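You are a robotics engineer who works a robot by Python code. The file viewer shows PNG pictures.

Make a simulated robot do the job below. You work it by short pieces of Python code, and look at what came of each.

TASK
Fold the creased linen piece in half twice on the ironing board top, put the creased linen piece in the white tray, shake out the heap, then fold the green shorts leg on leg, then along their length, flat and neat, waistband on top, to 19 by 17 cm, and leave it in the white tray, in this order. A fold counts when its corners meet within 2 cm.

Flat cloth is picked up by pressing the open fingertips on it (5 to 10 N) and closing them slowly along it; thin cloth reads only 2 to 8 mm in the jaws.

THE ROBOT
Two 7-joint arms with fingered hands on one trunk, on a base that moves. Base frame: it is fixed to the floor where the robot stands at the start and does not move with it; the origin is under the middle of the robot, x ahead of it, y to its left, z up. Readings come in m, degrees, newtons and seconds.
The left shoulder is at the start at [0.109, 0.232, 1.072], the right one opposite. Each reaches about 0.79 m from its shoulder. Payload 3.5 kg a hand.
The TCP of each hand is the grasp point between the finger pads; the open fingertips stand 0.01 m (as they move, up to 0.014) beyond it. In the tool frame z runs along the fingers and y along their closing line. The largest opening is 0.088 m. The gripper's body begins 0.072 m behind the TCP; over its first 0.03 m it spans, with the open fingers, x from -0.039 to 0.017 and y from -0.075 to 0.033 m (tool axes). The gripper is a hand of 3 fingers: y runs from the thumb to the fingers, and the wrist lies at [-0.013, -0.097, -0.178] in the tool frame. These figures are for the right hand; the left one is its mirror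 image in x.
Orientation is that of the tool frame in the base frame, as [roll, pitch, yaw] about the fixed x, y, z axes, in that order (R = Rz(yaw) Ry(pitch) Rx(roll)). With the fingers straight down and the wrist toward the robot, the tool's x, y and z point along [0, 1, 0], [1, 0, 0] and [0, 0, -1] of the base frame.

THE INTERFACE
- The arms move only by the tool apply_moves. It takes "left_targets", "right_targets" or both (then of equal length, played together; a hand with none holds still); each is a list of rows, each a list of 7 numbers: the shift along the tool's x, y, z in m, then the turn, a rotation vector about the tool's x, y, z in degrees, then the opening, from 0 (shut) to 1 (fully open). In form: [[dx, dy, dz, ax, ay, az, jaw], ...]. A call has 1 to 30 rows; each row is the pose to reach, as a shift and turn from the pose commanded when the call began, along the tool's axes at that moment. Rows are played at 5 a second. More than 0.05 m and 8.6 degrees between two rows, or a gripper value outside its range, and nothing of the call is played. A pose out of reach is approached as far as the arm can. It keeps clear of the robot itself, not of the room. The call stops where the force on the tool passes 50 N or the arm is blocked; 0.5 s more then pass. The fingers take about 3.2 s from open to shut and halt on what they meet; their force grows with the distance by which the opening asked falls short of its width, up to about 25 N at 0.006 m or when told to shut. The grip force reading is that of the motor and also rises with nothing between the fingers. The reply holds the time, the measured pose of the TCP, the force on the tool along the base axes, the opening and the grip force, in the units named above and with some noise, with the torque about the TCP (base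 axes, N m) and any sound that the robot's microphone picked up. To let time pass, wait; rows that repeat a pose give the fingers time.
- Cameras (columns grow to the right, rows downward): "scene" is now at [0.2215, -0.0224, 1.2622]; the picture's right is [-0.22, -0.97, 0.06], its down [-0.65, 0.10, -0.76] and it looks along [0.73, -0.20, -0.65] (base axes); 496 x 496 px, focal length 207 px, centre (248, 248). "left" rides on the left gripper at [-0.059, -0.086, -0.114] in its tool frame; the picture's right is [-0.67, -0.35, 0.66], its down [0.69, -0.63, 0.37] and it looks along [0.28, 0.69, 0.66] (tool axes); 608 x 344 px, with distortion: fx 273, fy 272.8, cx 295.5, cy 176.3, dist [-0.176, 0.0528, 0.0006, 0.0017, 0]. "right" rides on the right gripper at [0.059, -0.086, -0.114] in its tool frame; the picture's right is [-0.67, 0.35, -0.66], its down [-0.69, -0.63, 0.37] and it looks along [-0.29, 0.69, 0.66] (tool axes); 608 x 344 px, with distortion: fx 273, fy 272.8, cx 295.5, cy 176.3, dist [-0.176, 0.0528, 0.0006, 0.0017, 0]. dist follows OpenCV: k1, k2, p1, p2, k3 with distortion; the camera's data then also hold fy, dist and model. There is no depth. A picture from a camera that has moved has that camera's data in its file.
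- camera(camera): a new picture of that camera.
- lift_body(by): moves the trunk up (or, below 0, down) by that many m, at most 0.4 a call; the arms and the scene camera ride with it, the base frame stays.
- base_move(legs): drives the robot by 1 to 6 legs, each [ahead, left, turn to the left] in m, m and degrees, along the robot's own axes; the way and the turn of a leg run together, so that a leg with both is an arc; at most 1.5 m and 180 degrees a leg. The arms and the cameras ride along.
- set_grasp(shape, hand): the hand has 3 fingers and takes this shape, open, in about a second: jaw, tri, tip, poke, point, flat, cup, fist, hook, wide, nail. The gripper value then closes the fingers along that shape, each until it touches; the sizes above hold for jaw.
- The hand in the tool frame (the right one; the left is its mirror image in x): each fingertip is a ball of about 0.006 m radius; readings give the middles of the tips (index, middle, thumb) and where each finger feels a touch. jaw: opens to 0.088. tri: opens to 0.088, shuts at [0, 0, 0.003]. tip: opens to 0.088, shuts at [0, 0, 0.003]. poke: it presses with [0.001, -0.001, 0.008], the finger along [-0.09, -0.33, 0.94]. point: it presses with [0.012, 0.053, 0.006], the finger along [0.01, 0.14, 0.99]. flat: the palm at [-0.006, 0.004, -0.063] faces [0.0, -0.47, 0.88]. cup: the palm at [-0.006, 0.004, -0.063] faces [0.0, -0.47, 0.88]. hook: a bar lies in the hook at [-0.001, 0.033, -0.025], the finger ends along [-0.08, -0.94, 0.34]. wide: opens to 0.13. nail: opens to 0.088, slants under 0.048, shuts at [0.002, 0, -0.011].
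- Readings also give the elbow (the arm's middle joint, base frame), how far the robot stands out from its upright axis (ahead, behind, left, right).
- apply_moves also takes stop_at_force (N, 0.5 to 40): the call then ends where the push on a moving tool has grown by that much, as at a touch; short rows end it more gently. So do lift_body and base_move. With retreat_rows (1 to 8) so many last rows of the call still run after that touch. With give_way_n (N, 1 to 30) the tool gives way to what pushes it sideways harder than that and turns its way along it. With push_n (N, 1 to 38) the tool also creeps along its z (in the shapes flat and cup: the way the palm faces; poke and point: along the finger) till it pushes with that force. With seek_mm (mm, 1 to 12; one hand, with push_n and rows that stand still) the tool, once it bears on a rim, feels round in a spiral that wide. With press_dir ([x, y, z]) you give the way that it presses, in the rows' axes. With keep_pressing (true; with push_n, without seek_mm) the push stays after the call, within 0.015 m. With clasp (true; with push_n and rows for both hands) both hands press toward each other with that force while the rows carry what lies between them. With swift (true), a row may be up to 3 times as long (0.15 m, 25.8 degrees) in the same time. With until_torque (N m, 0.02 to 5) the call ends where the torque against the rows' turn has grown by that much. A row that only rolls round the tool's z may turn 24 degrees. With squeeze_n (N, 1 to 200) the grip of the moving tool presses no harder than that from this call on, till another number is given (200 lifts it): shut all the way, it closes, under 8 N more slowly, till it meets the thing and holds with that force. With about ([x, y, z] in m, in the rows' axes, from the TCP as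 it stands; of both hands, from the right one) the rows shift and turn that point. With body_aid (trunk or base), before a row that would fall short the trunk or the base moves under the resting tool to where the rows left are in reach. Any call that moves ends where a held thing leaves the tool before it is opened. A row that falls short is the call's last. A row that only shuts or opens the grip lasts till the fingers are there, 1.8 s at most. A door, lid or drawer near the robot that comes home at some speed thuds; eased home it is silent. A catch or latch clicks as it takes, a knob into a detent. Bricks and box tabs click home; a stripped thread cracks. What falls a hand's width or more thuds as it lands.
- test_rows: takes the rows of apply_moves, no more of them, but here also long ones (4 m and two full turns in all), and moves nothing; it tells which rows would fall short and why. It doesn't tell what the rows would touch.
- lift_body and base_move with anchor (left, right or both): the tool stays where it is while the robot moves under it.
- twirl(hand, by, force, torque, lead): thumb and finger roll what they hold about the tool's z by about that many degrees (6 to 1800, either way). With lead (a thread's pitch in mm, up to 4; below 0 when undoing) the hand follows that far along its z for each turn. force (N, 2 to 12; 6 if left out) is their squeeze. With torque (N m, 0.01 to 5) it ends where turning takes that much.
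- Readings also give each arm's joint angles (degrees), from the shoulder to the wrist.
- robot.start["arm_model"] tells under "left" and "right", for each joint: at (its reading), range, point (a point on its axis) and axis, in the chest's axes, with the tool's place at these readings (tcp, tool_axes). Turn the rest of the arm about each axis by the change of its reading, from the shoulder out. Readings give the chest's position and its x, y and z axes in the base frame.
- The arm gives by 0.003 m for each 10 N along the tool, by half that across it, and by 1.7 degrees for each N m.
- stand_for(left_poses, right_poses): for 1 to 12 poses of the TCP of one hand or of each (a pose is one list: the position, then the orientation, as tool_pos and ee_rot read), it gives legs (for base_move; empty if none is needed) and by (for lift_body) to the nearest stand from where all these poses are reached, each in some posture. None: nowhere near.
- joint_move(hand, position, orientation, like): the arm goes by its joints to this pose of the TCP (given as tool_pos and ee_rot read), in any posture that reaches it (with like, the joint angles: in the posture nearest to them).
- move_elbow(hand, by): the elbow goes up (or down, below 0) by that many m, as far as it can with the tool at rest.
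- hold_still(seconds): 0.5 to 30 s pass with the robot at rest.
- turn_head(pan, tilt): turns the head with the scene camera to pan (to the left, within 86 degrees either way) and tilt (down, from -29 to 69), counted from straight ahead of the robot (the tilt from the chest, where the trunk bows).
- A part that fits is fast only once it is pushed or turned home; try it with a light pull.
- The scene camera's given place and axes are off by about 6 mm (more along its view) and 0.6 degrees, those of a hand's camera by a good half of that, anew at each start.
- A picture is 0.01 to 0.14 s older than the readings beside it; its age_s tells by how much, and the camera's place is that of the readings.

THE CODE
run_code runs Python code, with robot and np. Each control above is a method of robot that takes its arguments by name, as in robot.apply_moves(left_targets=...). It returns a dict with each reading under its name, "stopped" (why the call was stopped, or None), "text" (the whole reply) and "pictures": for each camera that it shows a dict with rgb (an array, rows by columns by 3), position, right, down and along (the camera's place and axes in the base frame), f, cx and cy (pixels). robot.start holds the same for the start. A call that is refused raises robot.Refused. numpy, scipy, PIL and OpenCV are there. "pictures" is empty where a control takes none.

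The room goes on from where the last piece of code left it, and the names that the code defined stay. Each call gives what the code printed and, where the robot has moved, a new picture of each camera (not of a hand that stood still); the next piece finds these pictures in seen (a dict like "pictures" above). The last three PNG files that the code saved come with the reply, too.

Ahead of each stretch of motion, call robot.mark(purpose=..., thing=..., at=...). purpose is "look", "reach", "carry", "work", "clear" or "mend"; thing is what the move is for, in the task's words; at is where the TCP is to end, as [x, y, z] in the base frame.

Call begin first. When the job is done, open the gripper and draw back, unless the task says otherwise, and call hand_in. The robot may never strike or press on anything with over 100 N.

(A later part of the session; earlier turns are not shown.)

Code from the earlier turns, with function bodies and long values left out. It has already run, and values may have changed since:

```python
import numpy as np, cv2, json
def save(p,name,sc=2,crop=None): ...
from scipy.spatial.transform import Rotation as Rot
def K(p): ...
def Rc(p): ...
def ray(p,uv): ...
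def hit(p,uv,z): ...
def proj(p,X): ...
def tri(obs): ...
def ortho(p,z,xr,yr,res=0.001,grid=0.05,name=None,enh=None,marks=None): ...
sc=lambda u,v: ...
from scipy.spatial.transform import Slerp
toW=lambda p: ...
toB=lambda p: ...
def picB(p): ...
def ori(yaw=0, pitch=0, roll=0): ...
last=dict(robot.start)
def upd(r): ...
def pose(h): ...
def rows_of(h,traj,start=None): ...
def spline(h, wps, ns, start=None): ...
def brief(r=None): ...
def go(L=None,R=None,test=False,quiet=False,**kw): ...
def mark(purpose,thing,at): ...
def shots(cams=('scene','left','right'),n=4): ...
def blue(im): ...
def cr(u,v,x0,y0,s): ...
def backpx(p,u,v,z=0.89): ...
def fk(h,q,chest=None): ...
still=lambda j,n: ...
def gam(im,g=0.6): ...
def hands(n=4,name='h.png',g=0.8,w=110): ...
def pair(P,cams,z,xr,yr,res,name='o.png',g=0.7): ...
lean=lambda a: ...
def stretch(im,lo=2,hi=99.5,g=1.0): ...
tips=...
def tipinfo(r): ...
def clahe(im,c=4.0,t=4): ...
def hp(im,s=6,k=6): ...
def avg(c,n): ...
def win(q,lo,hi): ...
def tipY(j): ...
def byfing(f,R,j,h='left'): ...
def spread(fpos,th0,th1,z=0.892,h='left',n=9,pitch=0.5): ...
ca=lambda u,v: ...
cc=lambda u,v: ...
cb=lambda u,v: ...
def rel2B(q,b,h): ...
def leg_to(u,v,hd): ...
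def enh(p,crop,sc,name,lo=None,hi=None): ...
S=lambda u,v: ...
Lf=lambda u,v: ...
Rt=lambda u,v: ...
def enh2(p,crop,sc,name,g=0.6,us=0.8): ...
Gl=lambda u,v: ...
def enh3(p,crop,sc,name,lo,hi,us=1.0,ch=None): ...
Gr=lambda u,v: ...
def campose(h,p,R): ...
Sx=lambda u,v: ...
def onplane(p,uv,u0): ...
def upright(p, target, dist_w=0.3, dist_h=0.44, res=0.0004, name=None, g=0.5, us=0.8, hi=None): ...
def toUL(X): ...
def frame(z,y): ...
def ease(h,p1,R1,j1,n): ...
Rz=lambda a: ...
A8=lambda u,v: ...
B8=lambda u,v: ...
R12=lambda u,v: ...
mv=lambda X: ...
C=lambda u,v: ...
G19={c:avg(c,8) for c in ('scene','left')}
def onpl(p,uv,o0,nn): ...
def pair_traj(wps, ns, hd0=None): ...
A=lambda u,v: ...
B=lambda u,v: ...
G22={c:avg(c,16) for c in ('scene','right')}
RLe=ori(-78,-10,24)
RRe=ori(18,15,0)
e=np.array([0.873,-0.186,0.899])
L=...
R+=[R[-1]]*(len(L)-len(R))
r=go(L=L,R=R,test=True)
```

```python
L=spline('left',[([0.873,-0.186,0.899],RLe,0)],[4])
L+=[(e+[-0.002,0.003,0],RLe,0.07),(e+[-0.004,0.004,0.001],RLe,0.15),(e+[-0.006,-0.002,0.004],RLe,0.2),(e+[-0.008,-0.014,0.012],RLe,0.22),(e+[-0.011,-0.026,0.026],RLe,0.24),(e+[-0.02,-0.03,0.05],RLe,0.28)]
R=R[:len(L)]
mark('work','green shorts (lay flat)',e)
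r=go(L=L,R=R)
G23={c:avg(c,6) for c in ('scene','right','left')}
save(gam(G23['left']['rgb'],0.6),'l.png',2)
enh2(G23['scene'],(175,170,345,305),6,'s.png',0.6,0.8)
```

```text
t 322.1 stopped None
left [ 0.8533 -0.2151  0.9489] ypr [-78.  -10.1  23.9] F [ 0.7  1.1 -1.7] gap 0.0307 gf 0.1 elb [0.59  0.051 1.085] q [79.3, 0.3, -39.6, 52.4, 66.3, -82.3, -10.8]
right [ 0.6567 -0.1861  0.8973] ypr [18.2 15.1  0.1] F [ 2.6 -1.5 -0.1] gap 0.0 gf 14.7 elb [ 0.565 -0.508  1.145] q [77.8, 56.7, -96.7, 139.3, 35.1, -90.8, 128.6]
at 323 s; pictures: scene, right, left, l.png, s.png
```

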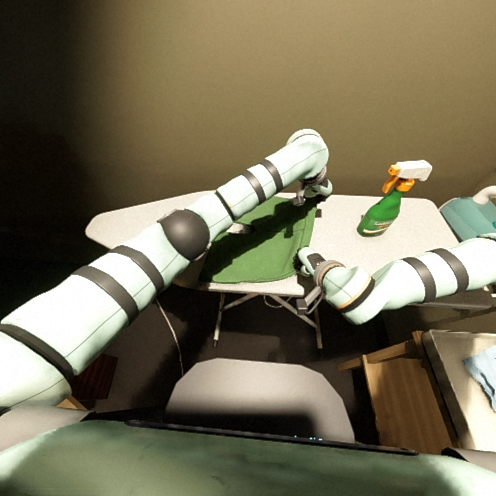

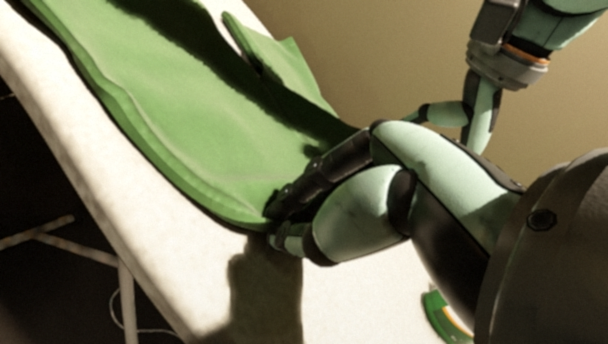

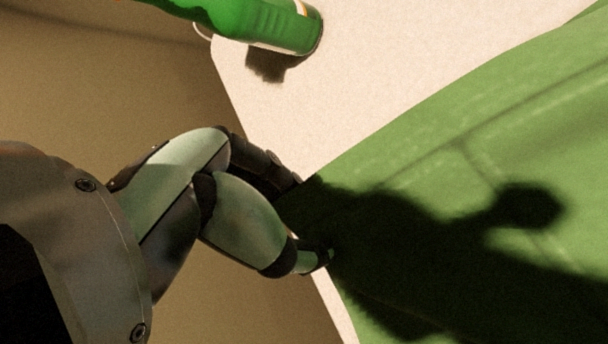

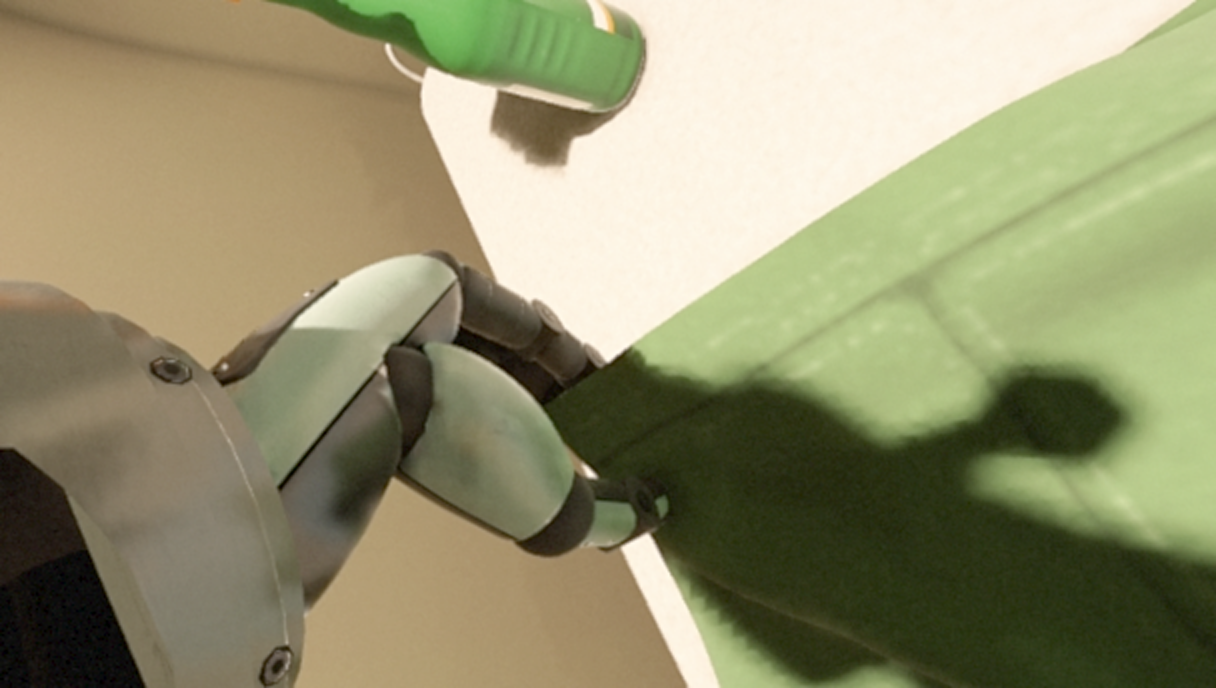

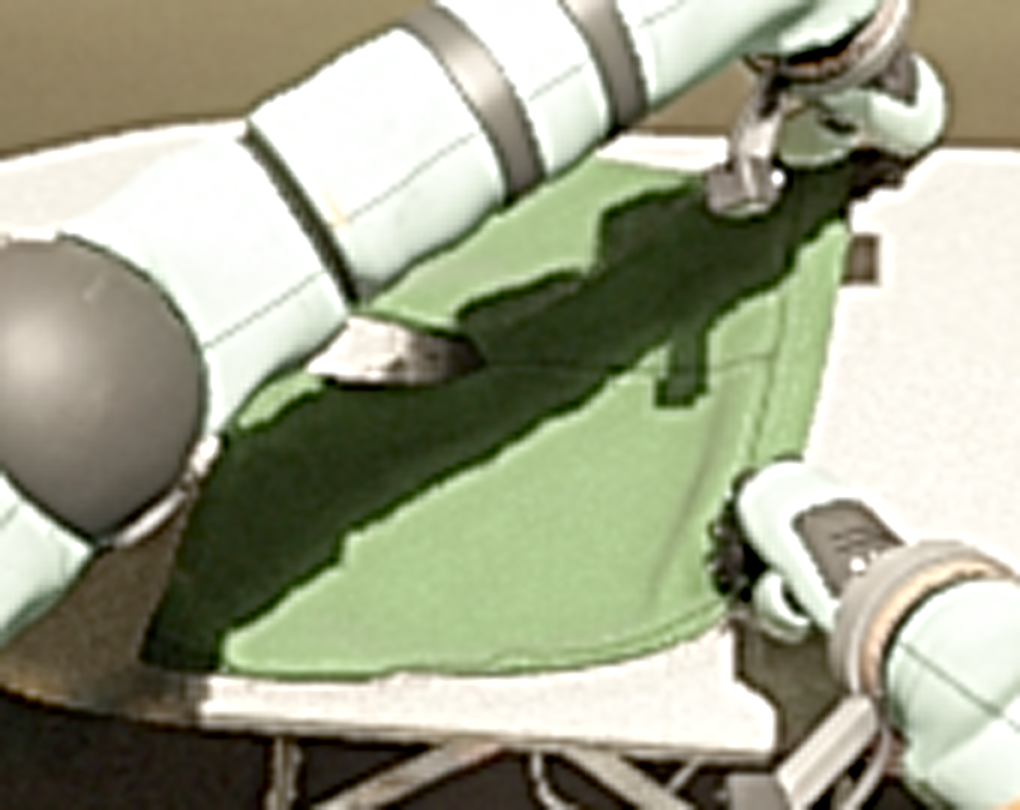

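```python
print(np.round(tips('left'),4))
RLp=ori(-80,4,18)
def bythumb(t,R,j): return (np.array(t)-R@np.array([0,-tipY(j),0.0025]),R,j)
th=np.array([0.862,-0.196,0.8885])
mark('mend','green shorts (free the waistband from the fingers)',th)
L=spline('left',[bythumb(th+[0,0,0.012],RLp,0.28),bythumb(th,RLp,0.28)],[3,2])
for j in (0.28,0.35,0.42,0.49,0.56,0.63,0.70,0.77,0.84,0.91): L.append(bythumb(th,RLp,j))
r=go(L=L,test=True)
print(L[-1][0], L[-1][0]+RLp@np.array([0,0.062,-0.04]), L[-1][0]+RLp@np.array([0.013,-0.097,-0.178]))
```

```text
[[ 0.8542 -0.2364  0.9401]
 [ 0.8671 -0.2351  0.9457]
 [ 0.8499 -0.1974  0.9507]]
every row is in reach
left fingertips at the last pose, as now bent (base frame): [[0.906, -0.05, 0.89], [0.918, -0.045, 0.895], [0.896, -0.015, 0.891]]
[ 0.86911466 -0.24079813  0.89405484] [ 0.86722092 -0.30124051  0.93632933] [ 0.80821908 -0.14100355  1.06017158]
at 323 s; pictures: scene
```

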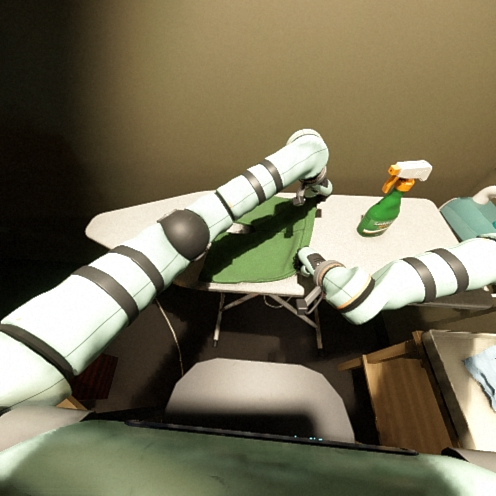

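```python
th=np.array([0.858,-0.196,0.888])
L=spline('left',[bythumb(th+[0,0,0.012],ori(-80,6,18),0.28),bythumb(th,ori(-80,7,18),0.28)],[3,2])
for j in (0.28,0.35,0.42,0.49,0.56,0.63,0.70,0.77,0.84,0.91): L.append(bythumb(th,ori(-80,7-(j-0.28)*5,18),j))
r=go(L=L); print(np.round(tips('left'),4))
G24={c:avg(c,6) for c in ('scene','right','left')}
save(gam(G24['left']['rgb'],0.6),'l.png',2)
enh2(G24['scene'],(175,170,345,305),6,'s.png',0.6,0.8)
```

```text
t 326.2 stopped None
left [ 0.863  -0.2406  0.8929] ypr [-81.1   3.7  18.2] F [-13.5   9.   -1.7] gap 0.0788 gf 0.1 elb [0.583 0.048 1.07 ] q [76.3, -1.0, -41.7, 40.3, 75.5, -58.4, -30.6]
right [ 0.6606 -0.1881  0.8974] ypr [17.9 15.4 -0.4] F [12.6 -7.4 -0.7] gap 0.0 gf 14.8 elb [ 0.565 -0.508  1.146] q [77.8, 56.6, -96.8, 138.6, 35.1, -90.9, 128.5]
[[ 0.8668 -0.2905  0.893 ]
 [ 0.8771 -0.2899  0.8964]
 [ 0.855  -0.1897  0.8893]]
at 327 s; pictures: scene, left, l.png, s.png
```

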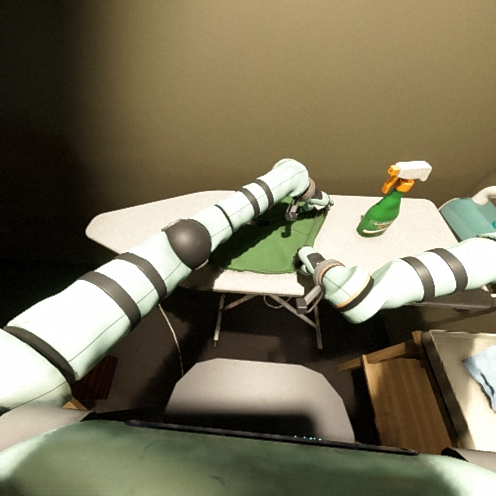

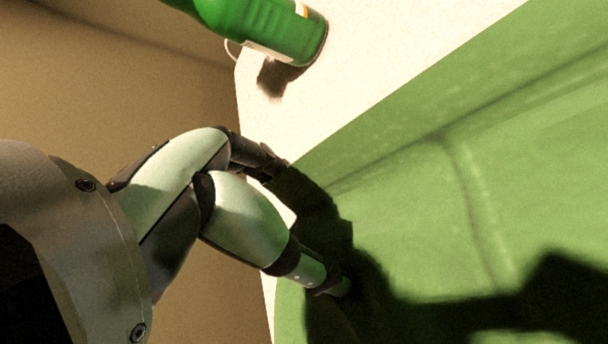

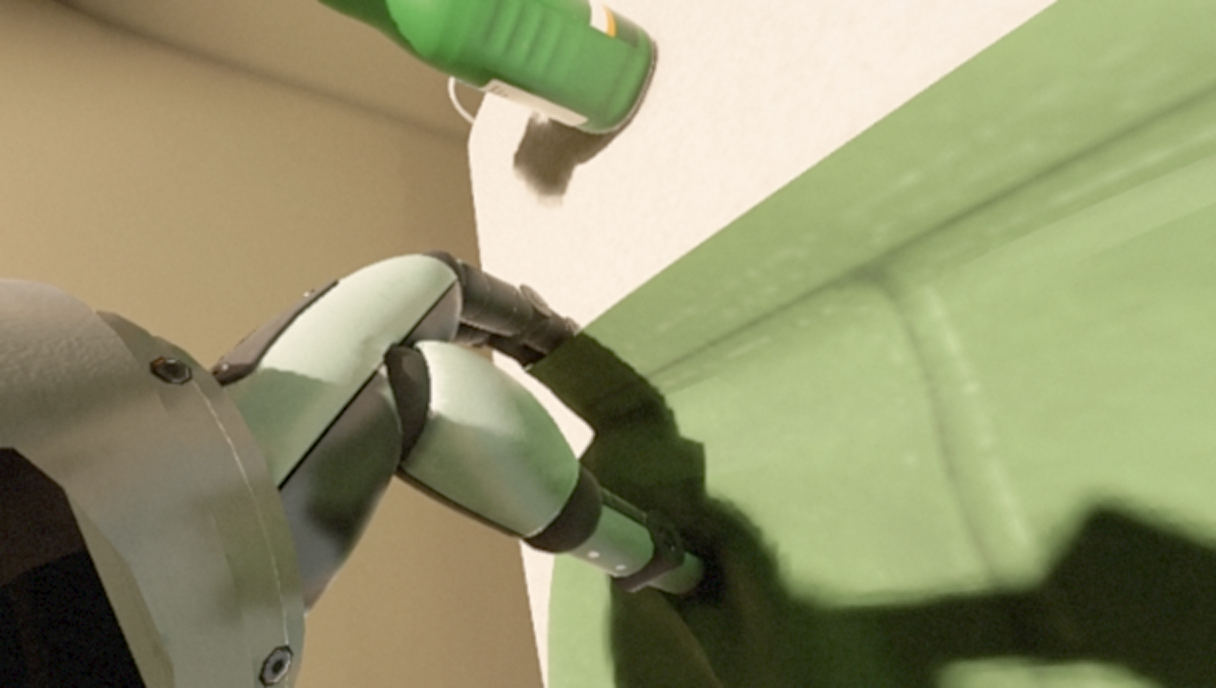

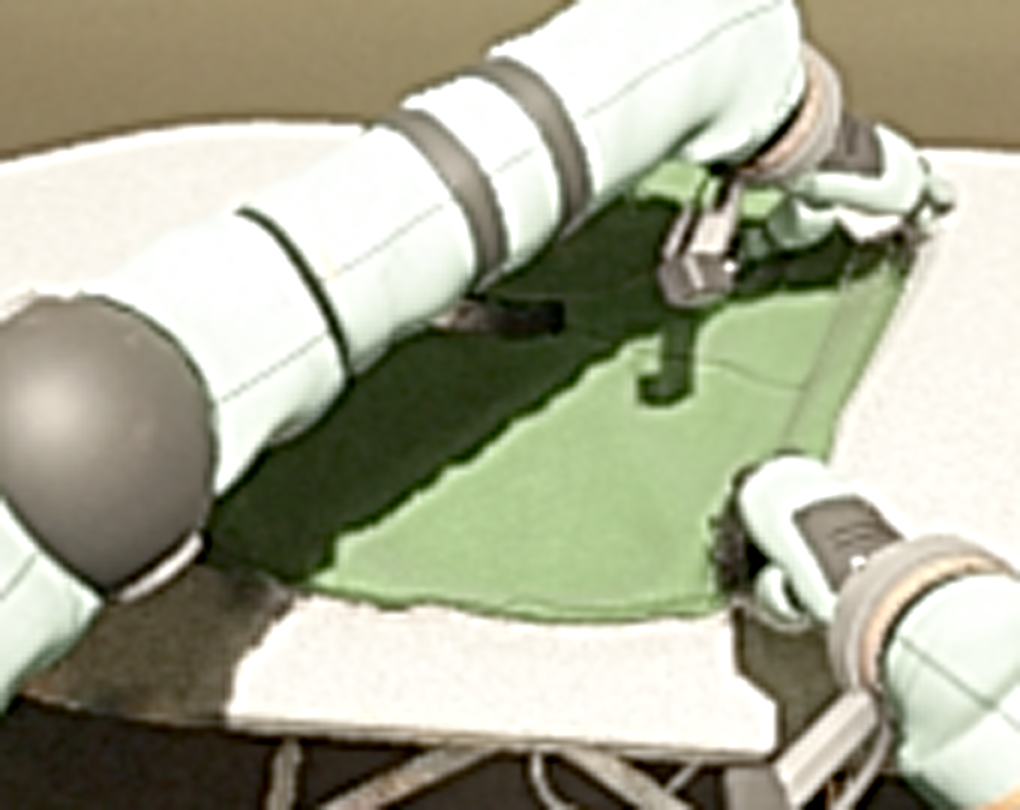

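```python
pl,Rl=pose('left'); pr,Rr=pose('right')
def bymid(f,R,j): return (np.array(f)-R@np.array([0.008,tipY(j)-0.002,0.0035]),R,j)
f0=tips('left')[1]; rel=f0-pr; a0=np.degrees(np.arctan2(rel[1],rel[0])); print(np.linalg.norm(rel),a0)
n=16; L=[];R=[]
RL2=ori(-75,5,25); RR2=ori(38,22,-8)
sl=Slerp([0,1],Rot.from_matrix([Rl,RL2])); sr=Slerp([0,1],Rot.from_matrix([Rr,RR2]))
for i in range(1,n+1):
    s=i/n; e_=0.5-0.5*np.cos(np.pi*s)
    q=np.array([0.655,-0.186,0.897])+np.array([0,0.12*e_**1.3,0.17*(0.6*s+0.4*e_)])
    a=np.radians(a0*(1-e_)); dist=0.238-0.010*min(1,i/4)-0.003*s
    f=q+dist*np.array([np.cos(a),np.sin(a),0])
    j=max(0,0.91*(1-i/15))
    L.append(bymid(f,sl(s).as_matrix(),j)); R.append((q,sr(s).as_matrix(),0))
r=go(L=L,R=R,test=True)
if 'every row' in r['text']:
    mark('mend','green shorts (lay flat again)',L[-1][0])
    r=go(L=L,R=R); tipinfo(r)
    G25={c:avg(c,2) for c in ('left',)}
    save(gam(G25['left']['rgb'],0.5),'l.png',2)
```

```text
0.23920645477587774 -25.18045589751864
every row is in reach
left fingertips at the last pose, as now bent (base frame): [[0.878, 0.107, 1.065], [0.887, 0.111, 1.07], [0.843, 0.176, 1.059]]
right fingertips at the last pose, as now bent (base frame): [[0.649, 0.097, 1.065], [0.665, 0.09, 1.069], [0.651, 0.085, 1.064]]
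t 331.3 stopped None
left [ 0.8699 -0.0636  1.0669] ypr [-74.    5.3  24.6] F [-1.5  0.2 -1.9] gap 0.0 gf 15.0 elb [0.599 0.215 1.101] q [73.4, 31.1, -34.1, 83.8, 85.9, -83.6, -4.9]
right [ 0.653  -0.0649  1.0675] ypr [37.8 21.9 -7.3] F [ 2.8 -0.7 -2.7] gap 0.0 gf 15.0 elb [ 0.599 -0.421  1.264] q [105.2, 46.4, -82.8, 137.9, 62.8, -90.7, 117.0]
{'left_fingertips': [[-0.006, 0.0006, 0.0025], [0.011, 0.0008, 0.0031], [-0.001, -0.0095, 0.0027]], 'right_fingertips': [[0.0057, 0.0029, 0.003], [-0.0109, 0.0086, 0.0036], [-0.0034, -0.0039, 0.0019]]}
at 332 s; pictures: scene, right, left, l.png
```

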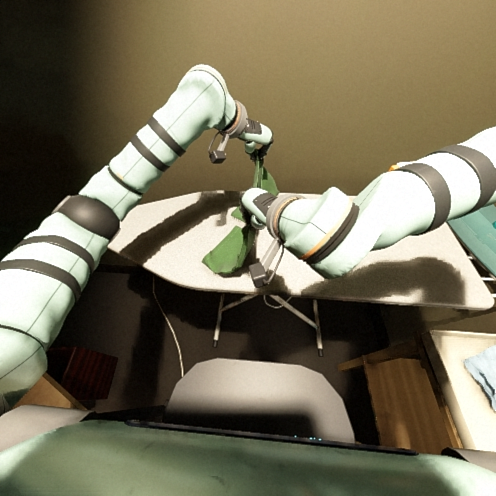

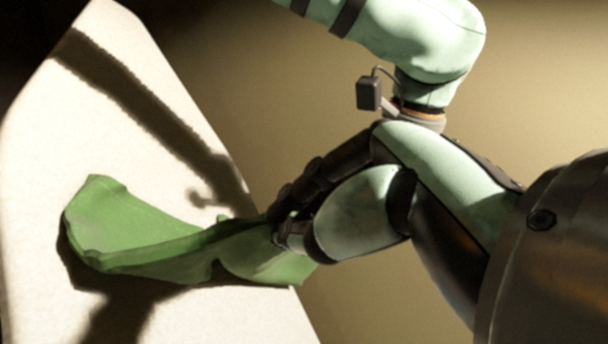

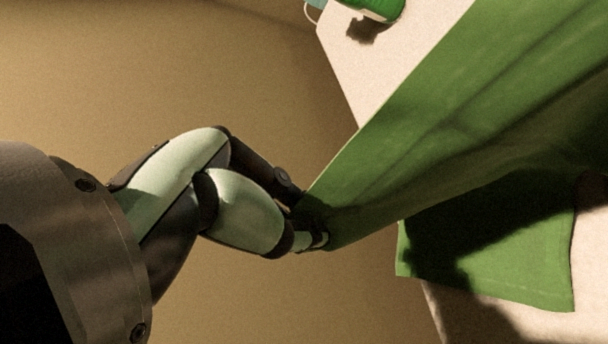

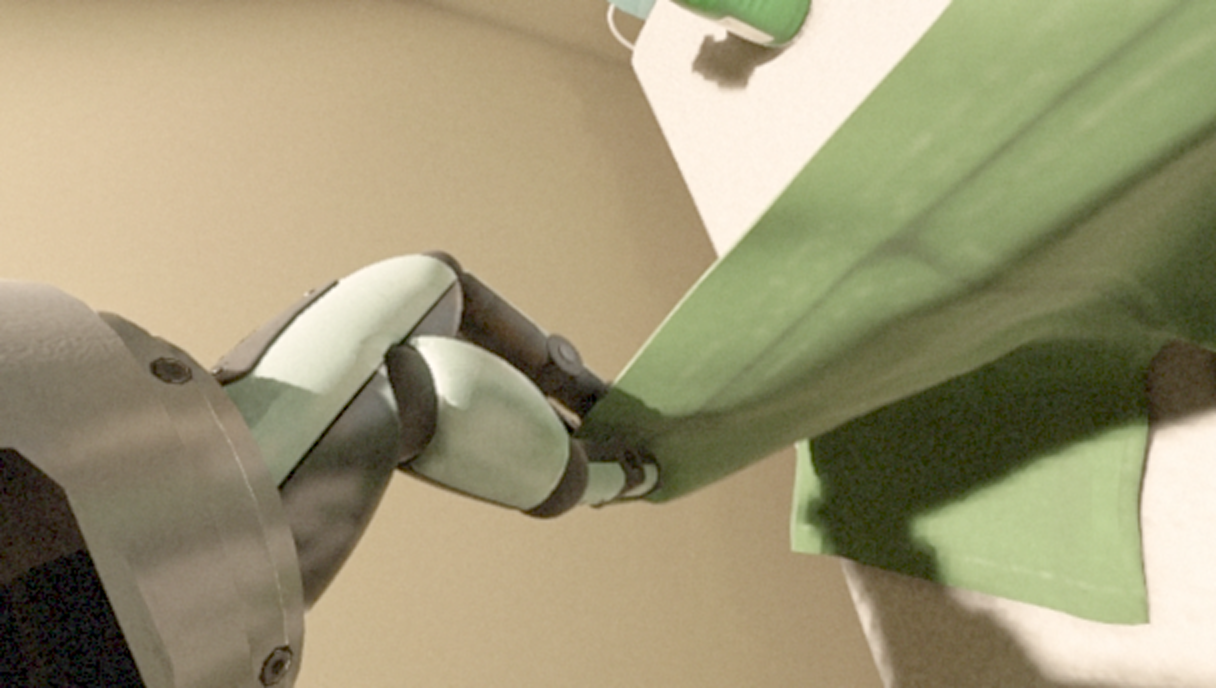

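```python
RLa=ori(-75,5,25); RRa=ori(50,25,-15)
L,R=pair_traj([([0.761,-0.04,1.19],-90,0.1075,RLa,ori(44,24,-11)),([0.761,0.07,1.245],-90,0.1075,RLa,RRa),([0.761,0.155,1.235],-90,0.1075,RLa,RRa)],[4,4,5])
r=go(L=L,R=R,test=True)
if 'every row' in r['text']:
    mark('mend','green shorts (lay flat again)',[0.868,-0.15,0.9])
    r=go(L=L,R=R,quiet=True)
    L,R=pair_traj([([0.761,0.135,1.17],-90,0.1075,RLa,ori(48,25,-14)),([0.761,0.045,1.07],-90,0.1075,ori(-76,5,23),ori(38,22,-8)),([0.761,-0.06,0.97],-90,0.107,ori(-78,7,20),ori(28,18,-3)),([0.761,-0.15,0.901],-90,0.106,ori(-82,10,16),ori(18,15,0))],[4,4,4,5])
    r=go(L=L,R=R,test=True)
    if 'every row' in r['text']:
        r=go(L=L,R=R); tipinfo(r)
    G26={c:avg(c,5) for c in ('scene','left','right')}
    ortho(G26['scene'],0.885,(0.53,1.02),(-0.3,0.32),res=0.0006,name='o.png',enh=lambda x:gam(x,0.6))
    save(gam(G26['left']['rgb'],0.5),'l.png',2)
```

```text
every row is in reach
left fingertips at the last pose, as now bent (base frame): [[0.805, 0.348, 1.23], [0.818, 0.358, 1.237], [0.804, 0.359, 1.232]]
right fingertips at the last pose, as now bent (base frame): [[0.596, 0.31, 1.231], [0.612, 0.306, 1.237], [0.6, 0.299, 1.231]]
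every row is in reach
left fingertips at the last pose, as now bent (base frame): [[0.874, 0.051, 0.896], [0.887, 0.06, 0.901], [0.874, 0.062, 0.897]]
right fingertips at the last pose, as now bent (base frame): [[0.673, 0.013, 0.9], [0.688, 0.001, 0.9], [0.672, 0.001, 0.899]]
t 340.7 stopped None
left [ 0.866  -0.1508  0.9011] ypr [-82.1  10.   16.3] F [ 0.4  2.2 -0.7] gap 0.0 gf 15.0 elb [0.576 0.135 1.023] q [63.7, 12.0, -32.9, 60.9, 81.9, -67.1, -33.1]
right [ 0.6565 -0.1519  0.9018] ypr [18.4 14.9 -0.2] F [ 1.8 -0.5 -1. ] gap 0.0 gf 14.3 elb [ 0.599 -0.453  1.18 ] q [90.1, 47.7, -105.3, 136.7, 41.1, -94.1, 140.2]
{'left_fingertips': [[-0.0054, 0.0013, 0.0036], [0.0109, -0.001, 0.0032], [-0.0007, -0.0092, 0.0028]], 'right_fingertips': [[0.0057, 0.0029, 0.003], [-0.0109, 0.0086, 0.0036], [-0.0034, -0.0039, 0.0019]]}
at 341 s; pictures: scene, right, left, o.png, l.png
```

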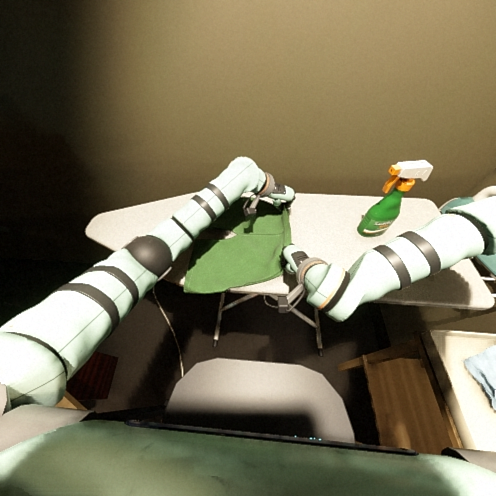

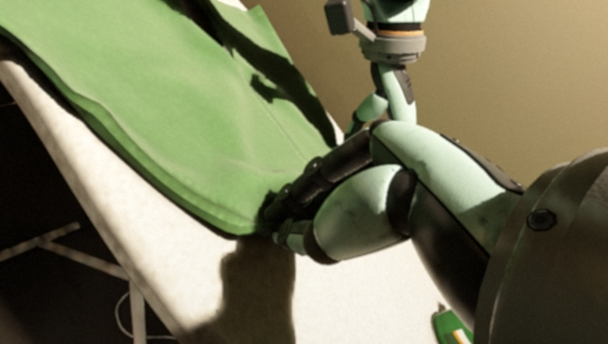

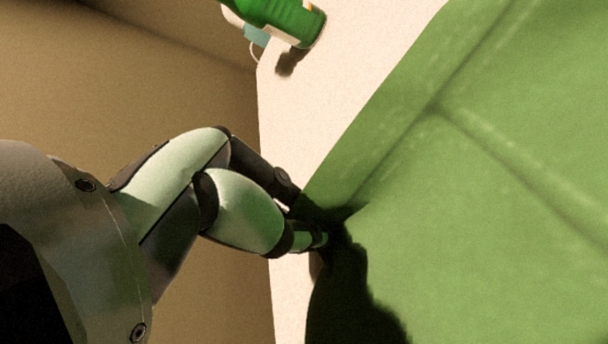

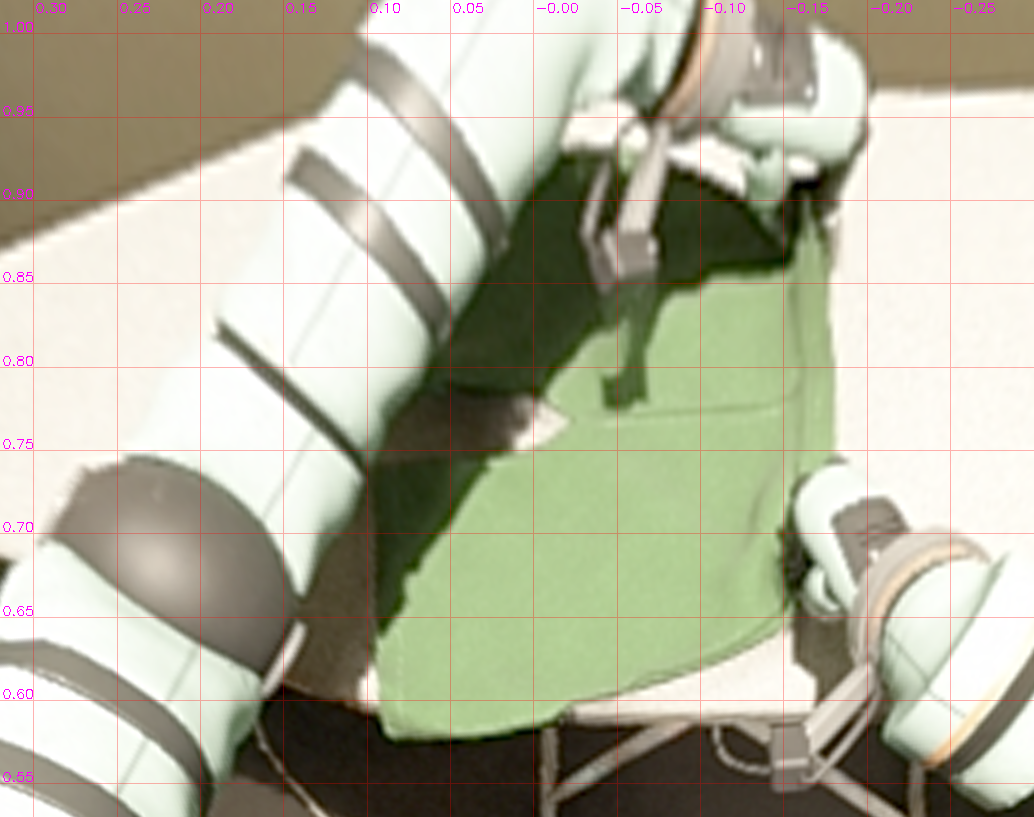

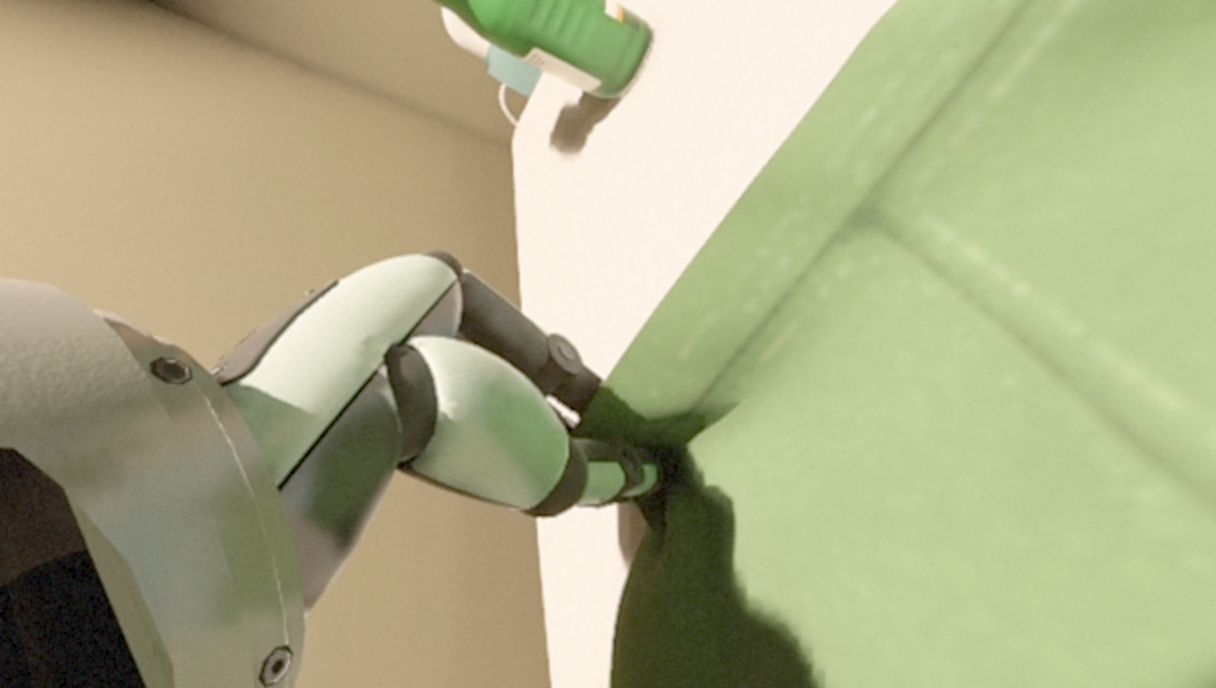

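```python
print(np.round(tips('left'),4))
th=np.array([0.859,-0.124,0.8862]); Rp=ori(-85,20,12)
mark('clear','green shorts (let go of the waistband)',th)
L=spline('left',[bythumb(th+[0.002,-0.008,0.008],ori(-84,15,14),0.12),bythumb(th+[0,0,0.003],Rp,0.22),bythumb(th,Rp,0.22)],[2,2,2])
r=go(L=L); print(np.round(tips('left'),4)); tipinfo(r)
G27={c:avg(c,3) for c in ('left',)}
enh2(G27['left'],(230,120,410,300),5,'l.png',0.5,0.6)
```

```text
[[ 0.8622 -0.1535  0.8964]
 [ 0.8771 -0.1483  0.9009]
 [ 0.8649 -0.1423  0.8967]]
t 342.6 stopped None
left [ 0.8598 -0.1382  0.8953] ypr [-85.1  19.8  11.8] F [1.6 1.2 2.5] gap 0.0199 gf 0.1 elb [0.567 0.145 1.007] q [59.8, 12.2, -26.3, 57.8, 95.4, -68.3, -46.3]
right [ 0.656  -0.1518  0.9017] ypr [18.4 14.9 -0.2] F [ 1.3 -0.4 -1.1] gap 0.0 gf 14.9 elb [ 0.599 -0.453  1.18 ] q [90.1, 47.6, -105.4, 136.6, 41.0, -94.0, 140.2]
[[ 0.8564 -0.154   0.8969]
 [ 0.8706 -0.1526  0.8993]
 [ 0.8591 -0.1258  0.8884]]
{'left_fingertips': [[-0.0054, 0.015, 0.0027], [0.0091, 0.0157, 0.0033], [-0.0001, -0.0141, 0.0023]], 'right_fingertips': [[0.0057, 0.0029, 0.003], [-0.0095, 0.0083, 0.0051], [-0.0034, -0.0039, 0.0019]]}
at 343 s; pictures: scene, left, l.png
```

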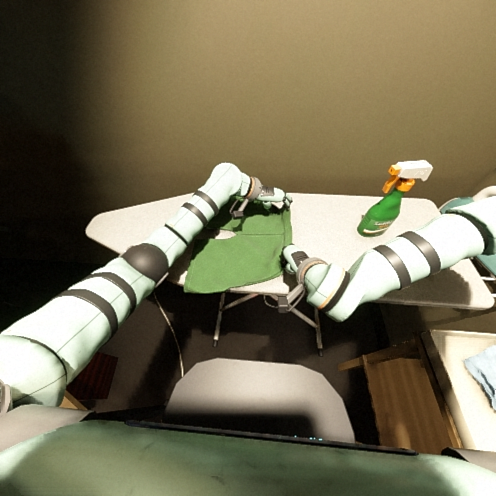

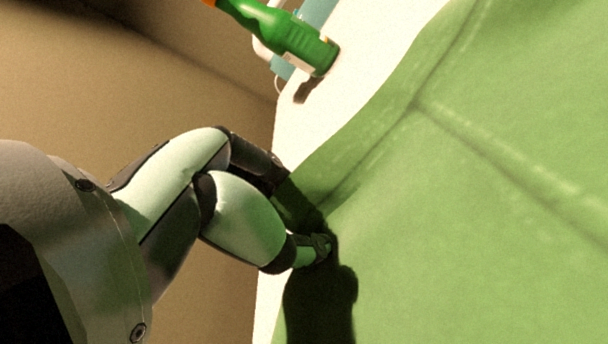

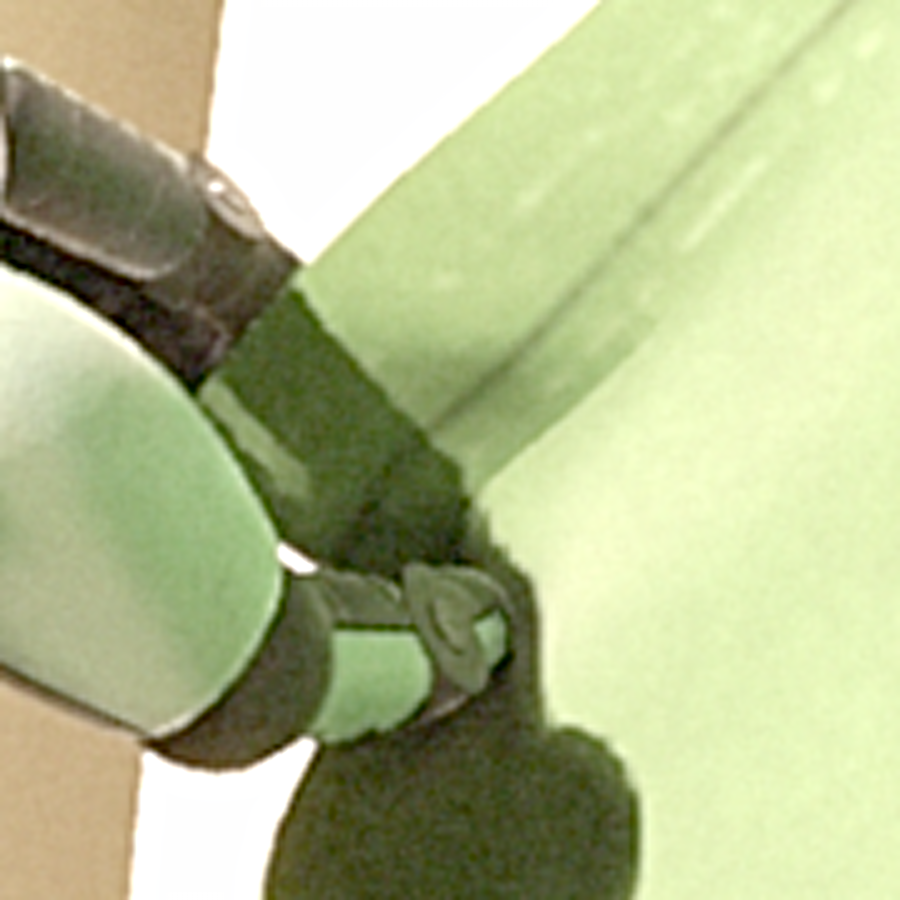

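```python
th=np.array([0.859,-0.124,0.8854])
L=[bythumb(th,Rp,0.22)]
n=8
for i in range(1,n+1):
    s=i/n; L.append(bythumb(th,ori(-85-7*s,20+12*s,12),0.22+0.5*s))
r=go(L=L); print(np.round(tips('left'),4)); tipinfo(r)
G27={c:avg(c,3) for c in ('left',)}
enh2(G27['left'],(200,80,440,320),4,'l.png',0.5,0.6)
```

```text
t 344.9 stopped None
left [ 0.8573 -0.1569  0.9112] ypr [-92.1  32.   12.1] F [ 0.4 -5.2 10. ] gap 0.0657 gf 0.0 elb [0.569 0.125 1.011] q [61.1, 8.0, -17.9, 47.6, 110.2, -73.6, -63.0]
right [ 0.6557 -0.1529  0.9017] ypr [18.3 14.9 -0.1] F [ 2.6 -0.8 -1.5] gap 0.0 gf 15.2 elb [ 0.599 -0.453  1.18 ] q [90.1, 47.6, -105.4, 136.5, 41.0, -93.8, 140.1]
[[ 0.8519 -0.1902  0.9274]
 [ 0.8666 -0.1892  0.9299]
 [ 0.8595 -0.1234  0.8883]]
{'left_fingertips': [[-0.0049, 0.037, 0.0031], [0.01, 0.037, 0.0033], [0.0007, -0.0406, 0.0018]], 'right_fingertips': [[0.0057, 0.0029, 0.003], [-0.0095, 0.0083, 0.0051], [-0.0034, -0.0039, 0.0019]]}
at 345 s; pictures: scene, left, l.png
```

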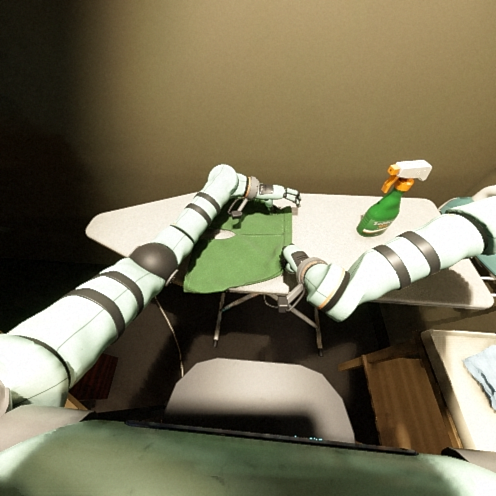

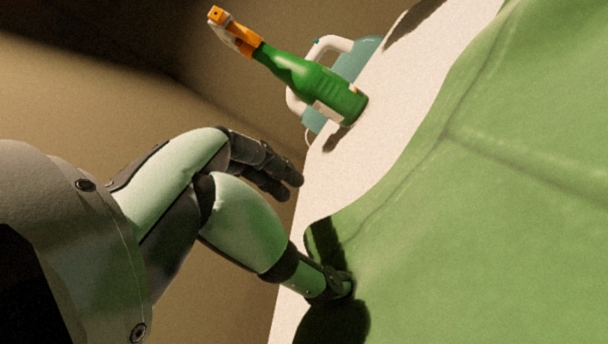

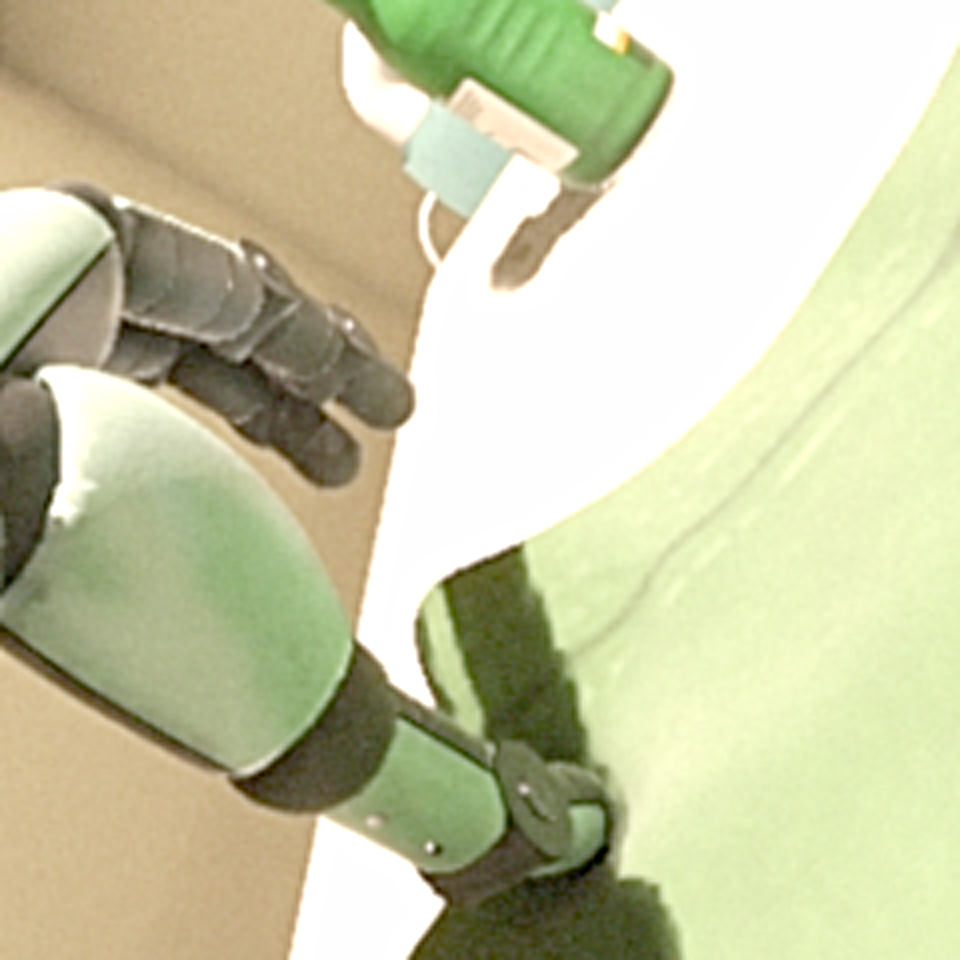

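```python
pl,Rl=pose('left')
mark('reach','green shorts (near leg, outer hem corner)',[0.585,0.08,0.89])
L=spline('left',[(pl+[-0.003,0.005,0.03],ori(-88,28,10),0.7),([0.76,0.0,1.0],ori(-60,14,5),0.6),([0.615,0.12,0.99],ori(-28,0,0),0.5)],[2,5,6])
r=go(L=L,test=True)
if 'every row' in r['text']:
    r=go(L=L)
    G28={c:avg(c,12) for c in ('scene','left','right')}
    ortho(G28['scene'],0.884,(0.53,1.02),(-0.3,0.25),res=0.0005,name='o.png',enh=lambda x:gam(x,0.7))
    save(gam(G28['left']['rgb'],0.7),'l.png',2)
    save(gam(G28['right']['rgb'],0.8),'r.png',2)
```

```text
every row is in reach
left fingertips at the last pose, as now bent (base frame): [[0.604, 0.248, 0.981], [0.607, 0.263, 0.981], [0.531, 0.273, 0.982]]
t 348.6 stopped None
left [0.6176 0.124  0.9838] ypr [-28.2  -0.2  -0.4] F [0.7 0.2 0.1] gap 0.0437 gf 0.0 elb [0.408 0.349 0.97 ] q [22.7, 45.3, 0.2, 144.1, 100.9, -126.1, 67.4]
right [ 0.6569 -0.1513  0.9014] ypr [18.4 14.8 -0.2] F [ 0.5  0.1 -1.2] gap 0.0 gf 15.2 elb [ 0.599 -0.453  1.18 ] q [90.1, 47.7, -105.4, 136.5, 41.0, -93.7, 140.0]
at 349 s; pictures: scene, left, o.png, l.png, r.png
```

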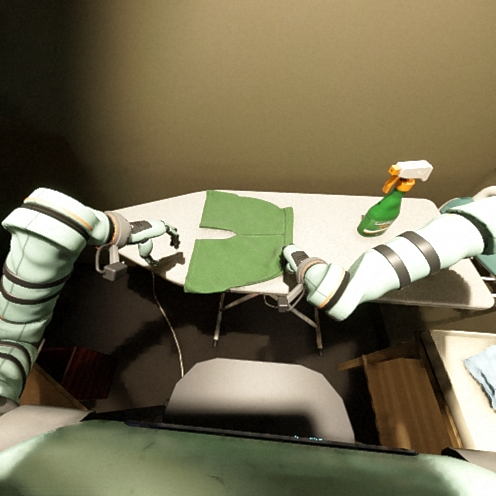

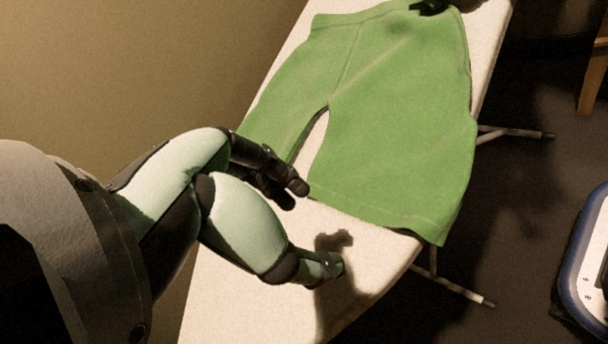

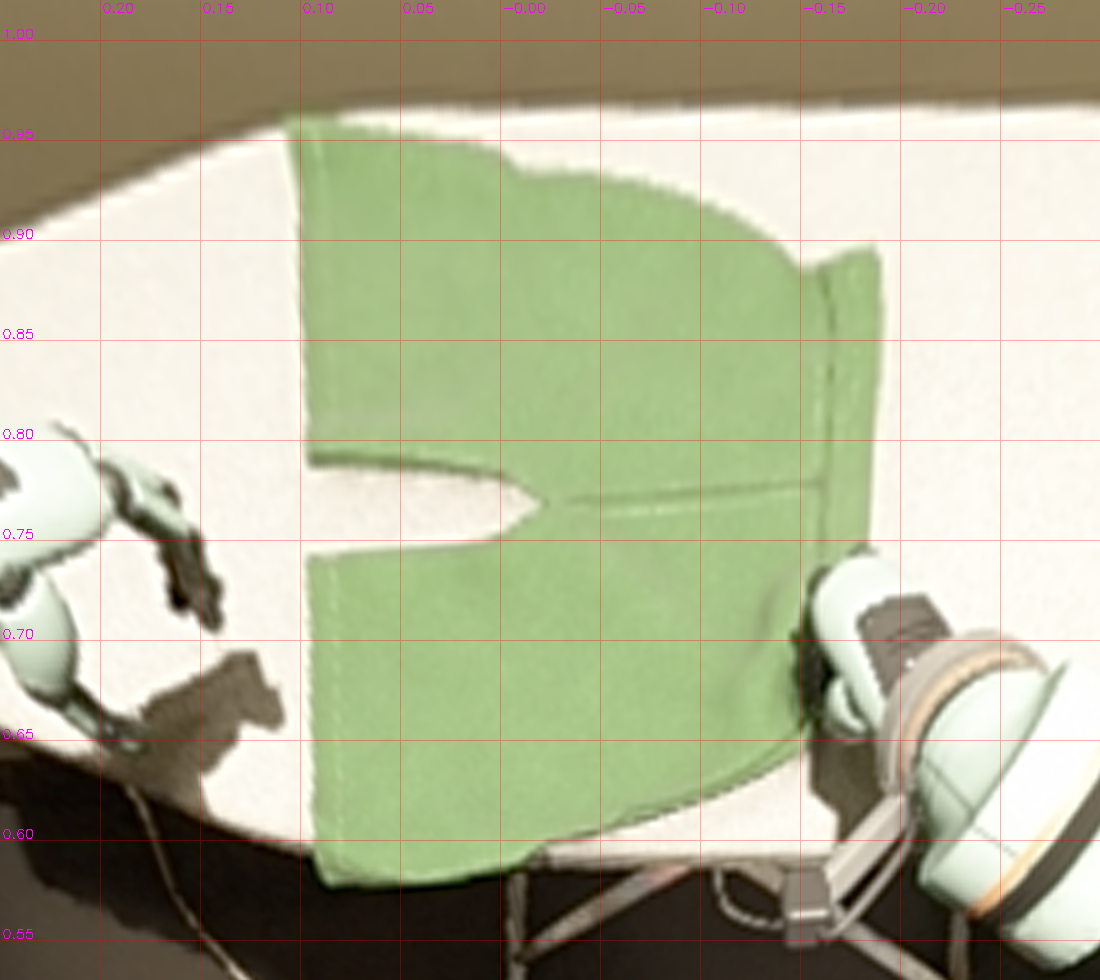

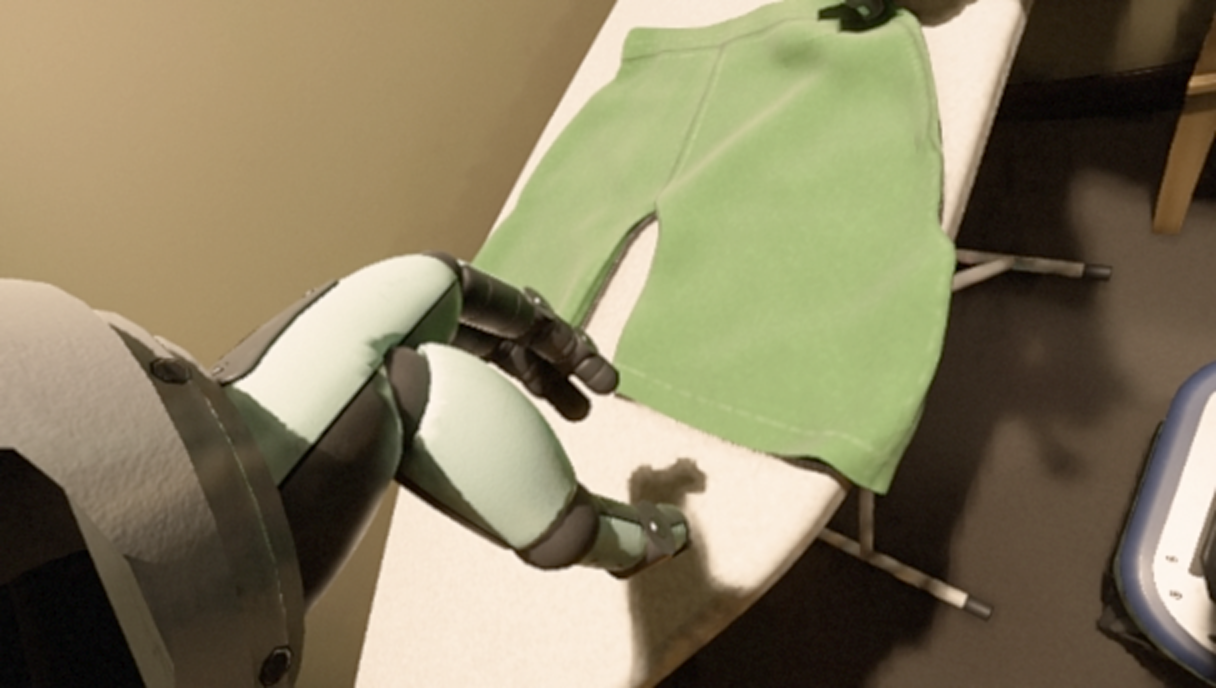

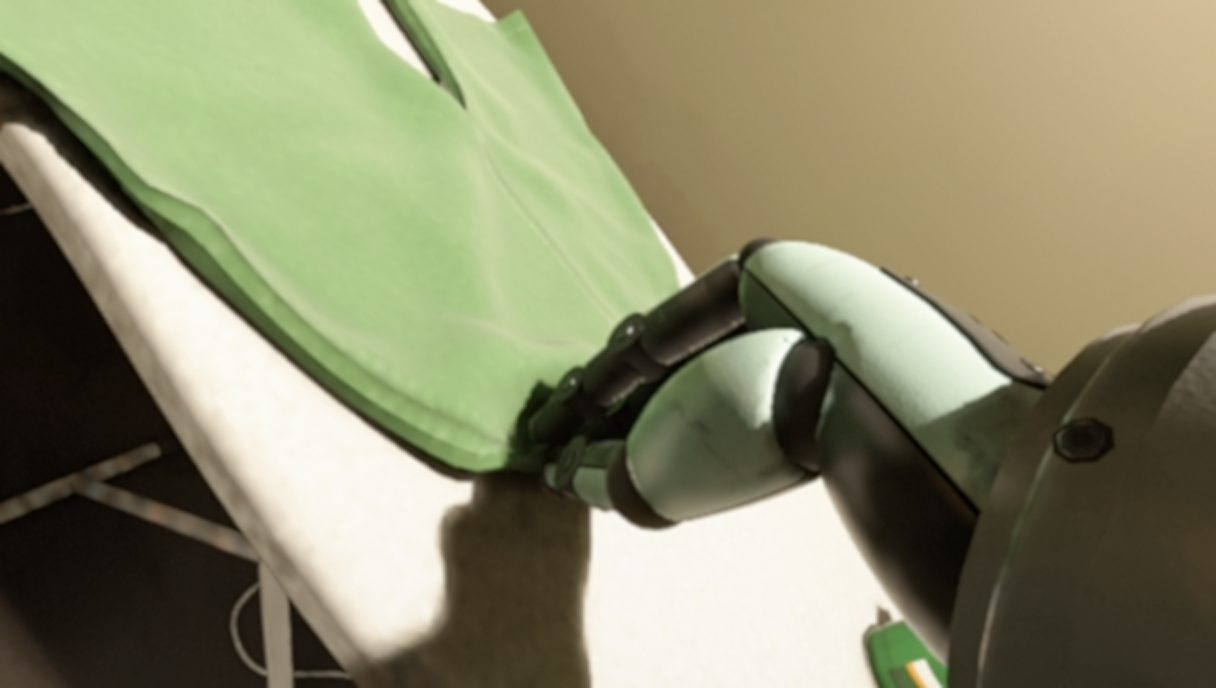

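```python
G28={c:avg(c,20) for c in ('scene','left','right')}
ortho(G28['left'],0.884,(0.53,1.0),(-0.25,0.17),res=0.0005,name='o.png',enh=lambda x:gam(x,0.8))
enh2(G28['left'],(380,170,490,265),9,'l.png',0.7,0.8)
enh2(G28['scene'],(175,180,305,300),8,'s.png',0.8,0.8)
```

```text
at 349 s; pictures: o.png, l.png, s.png
```

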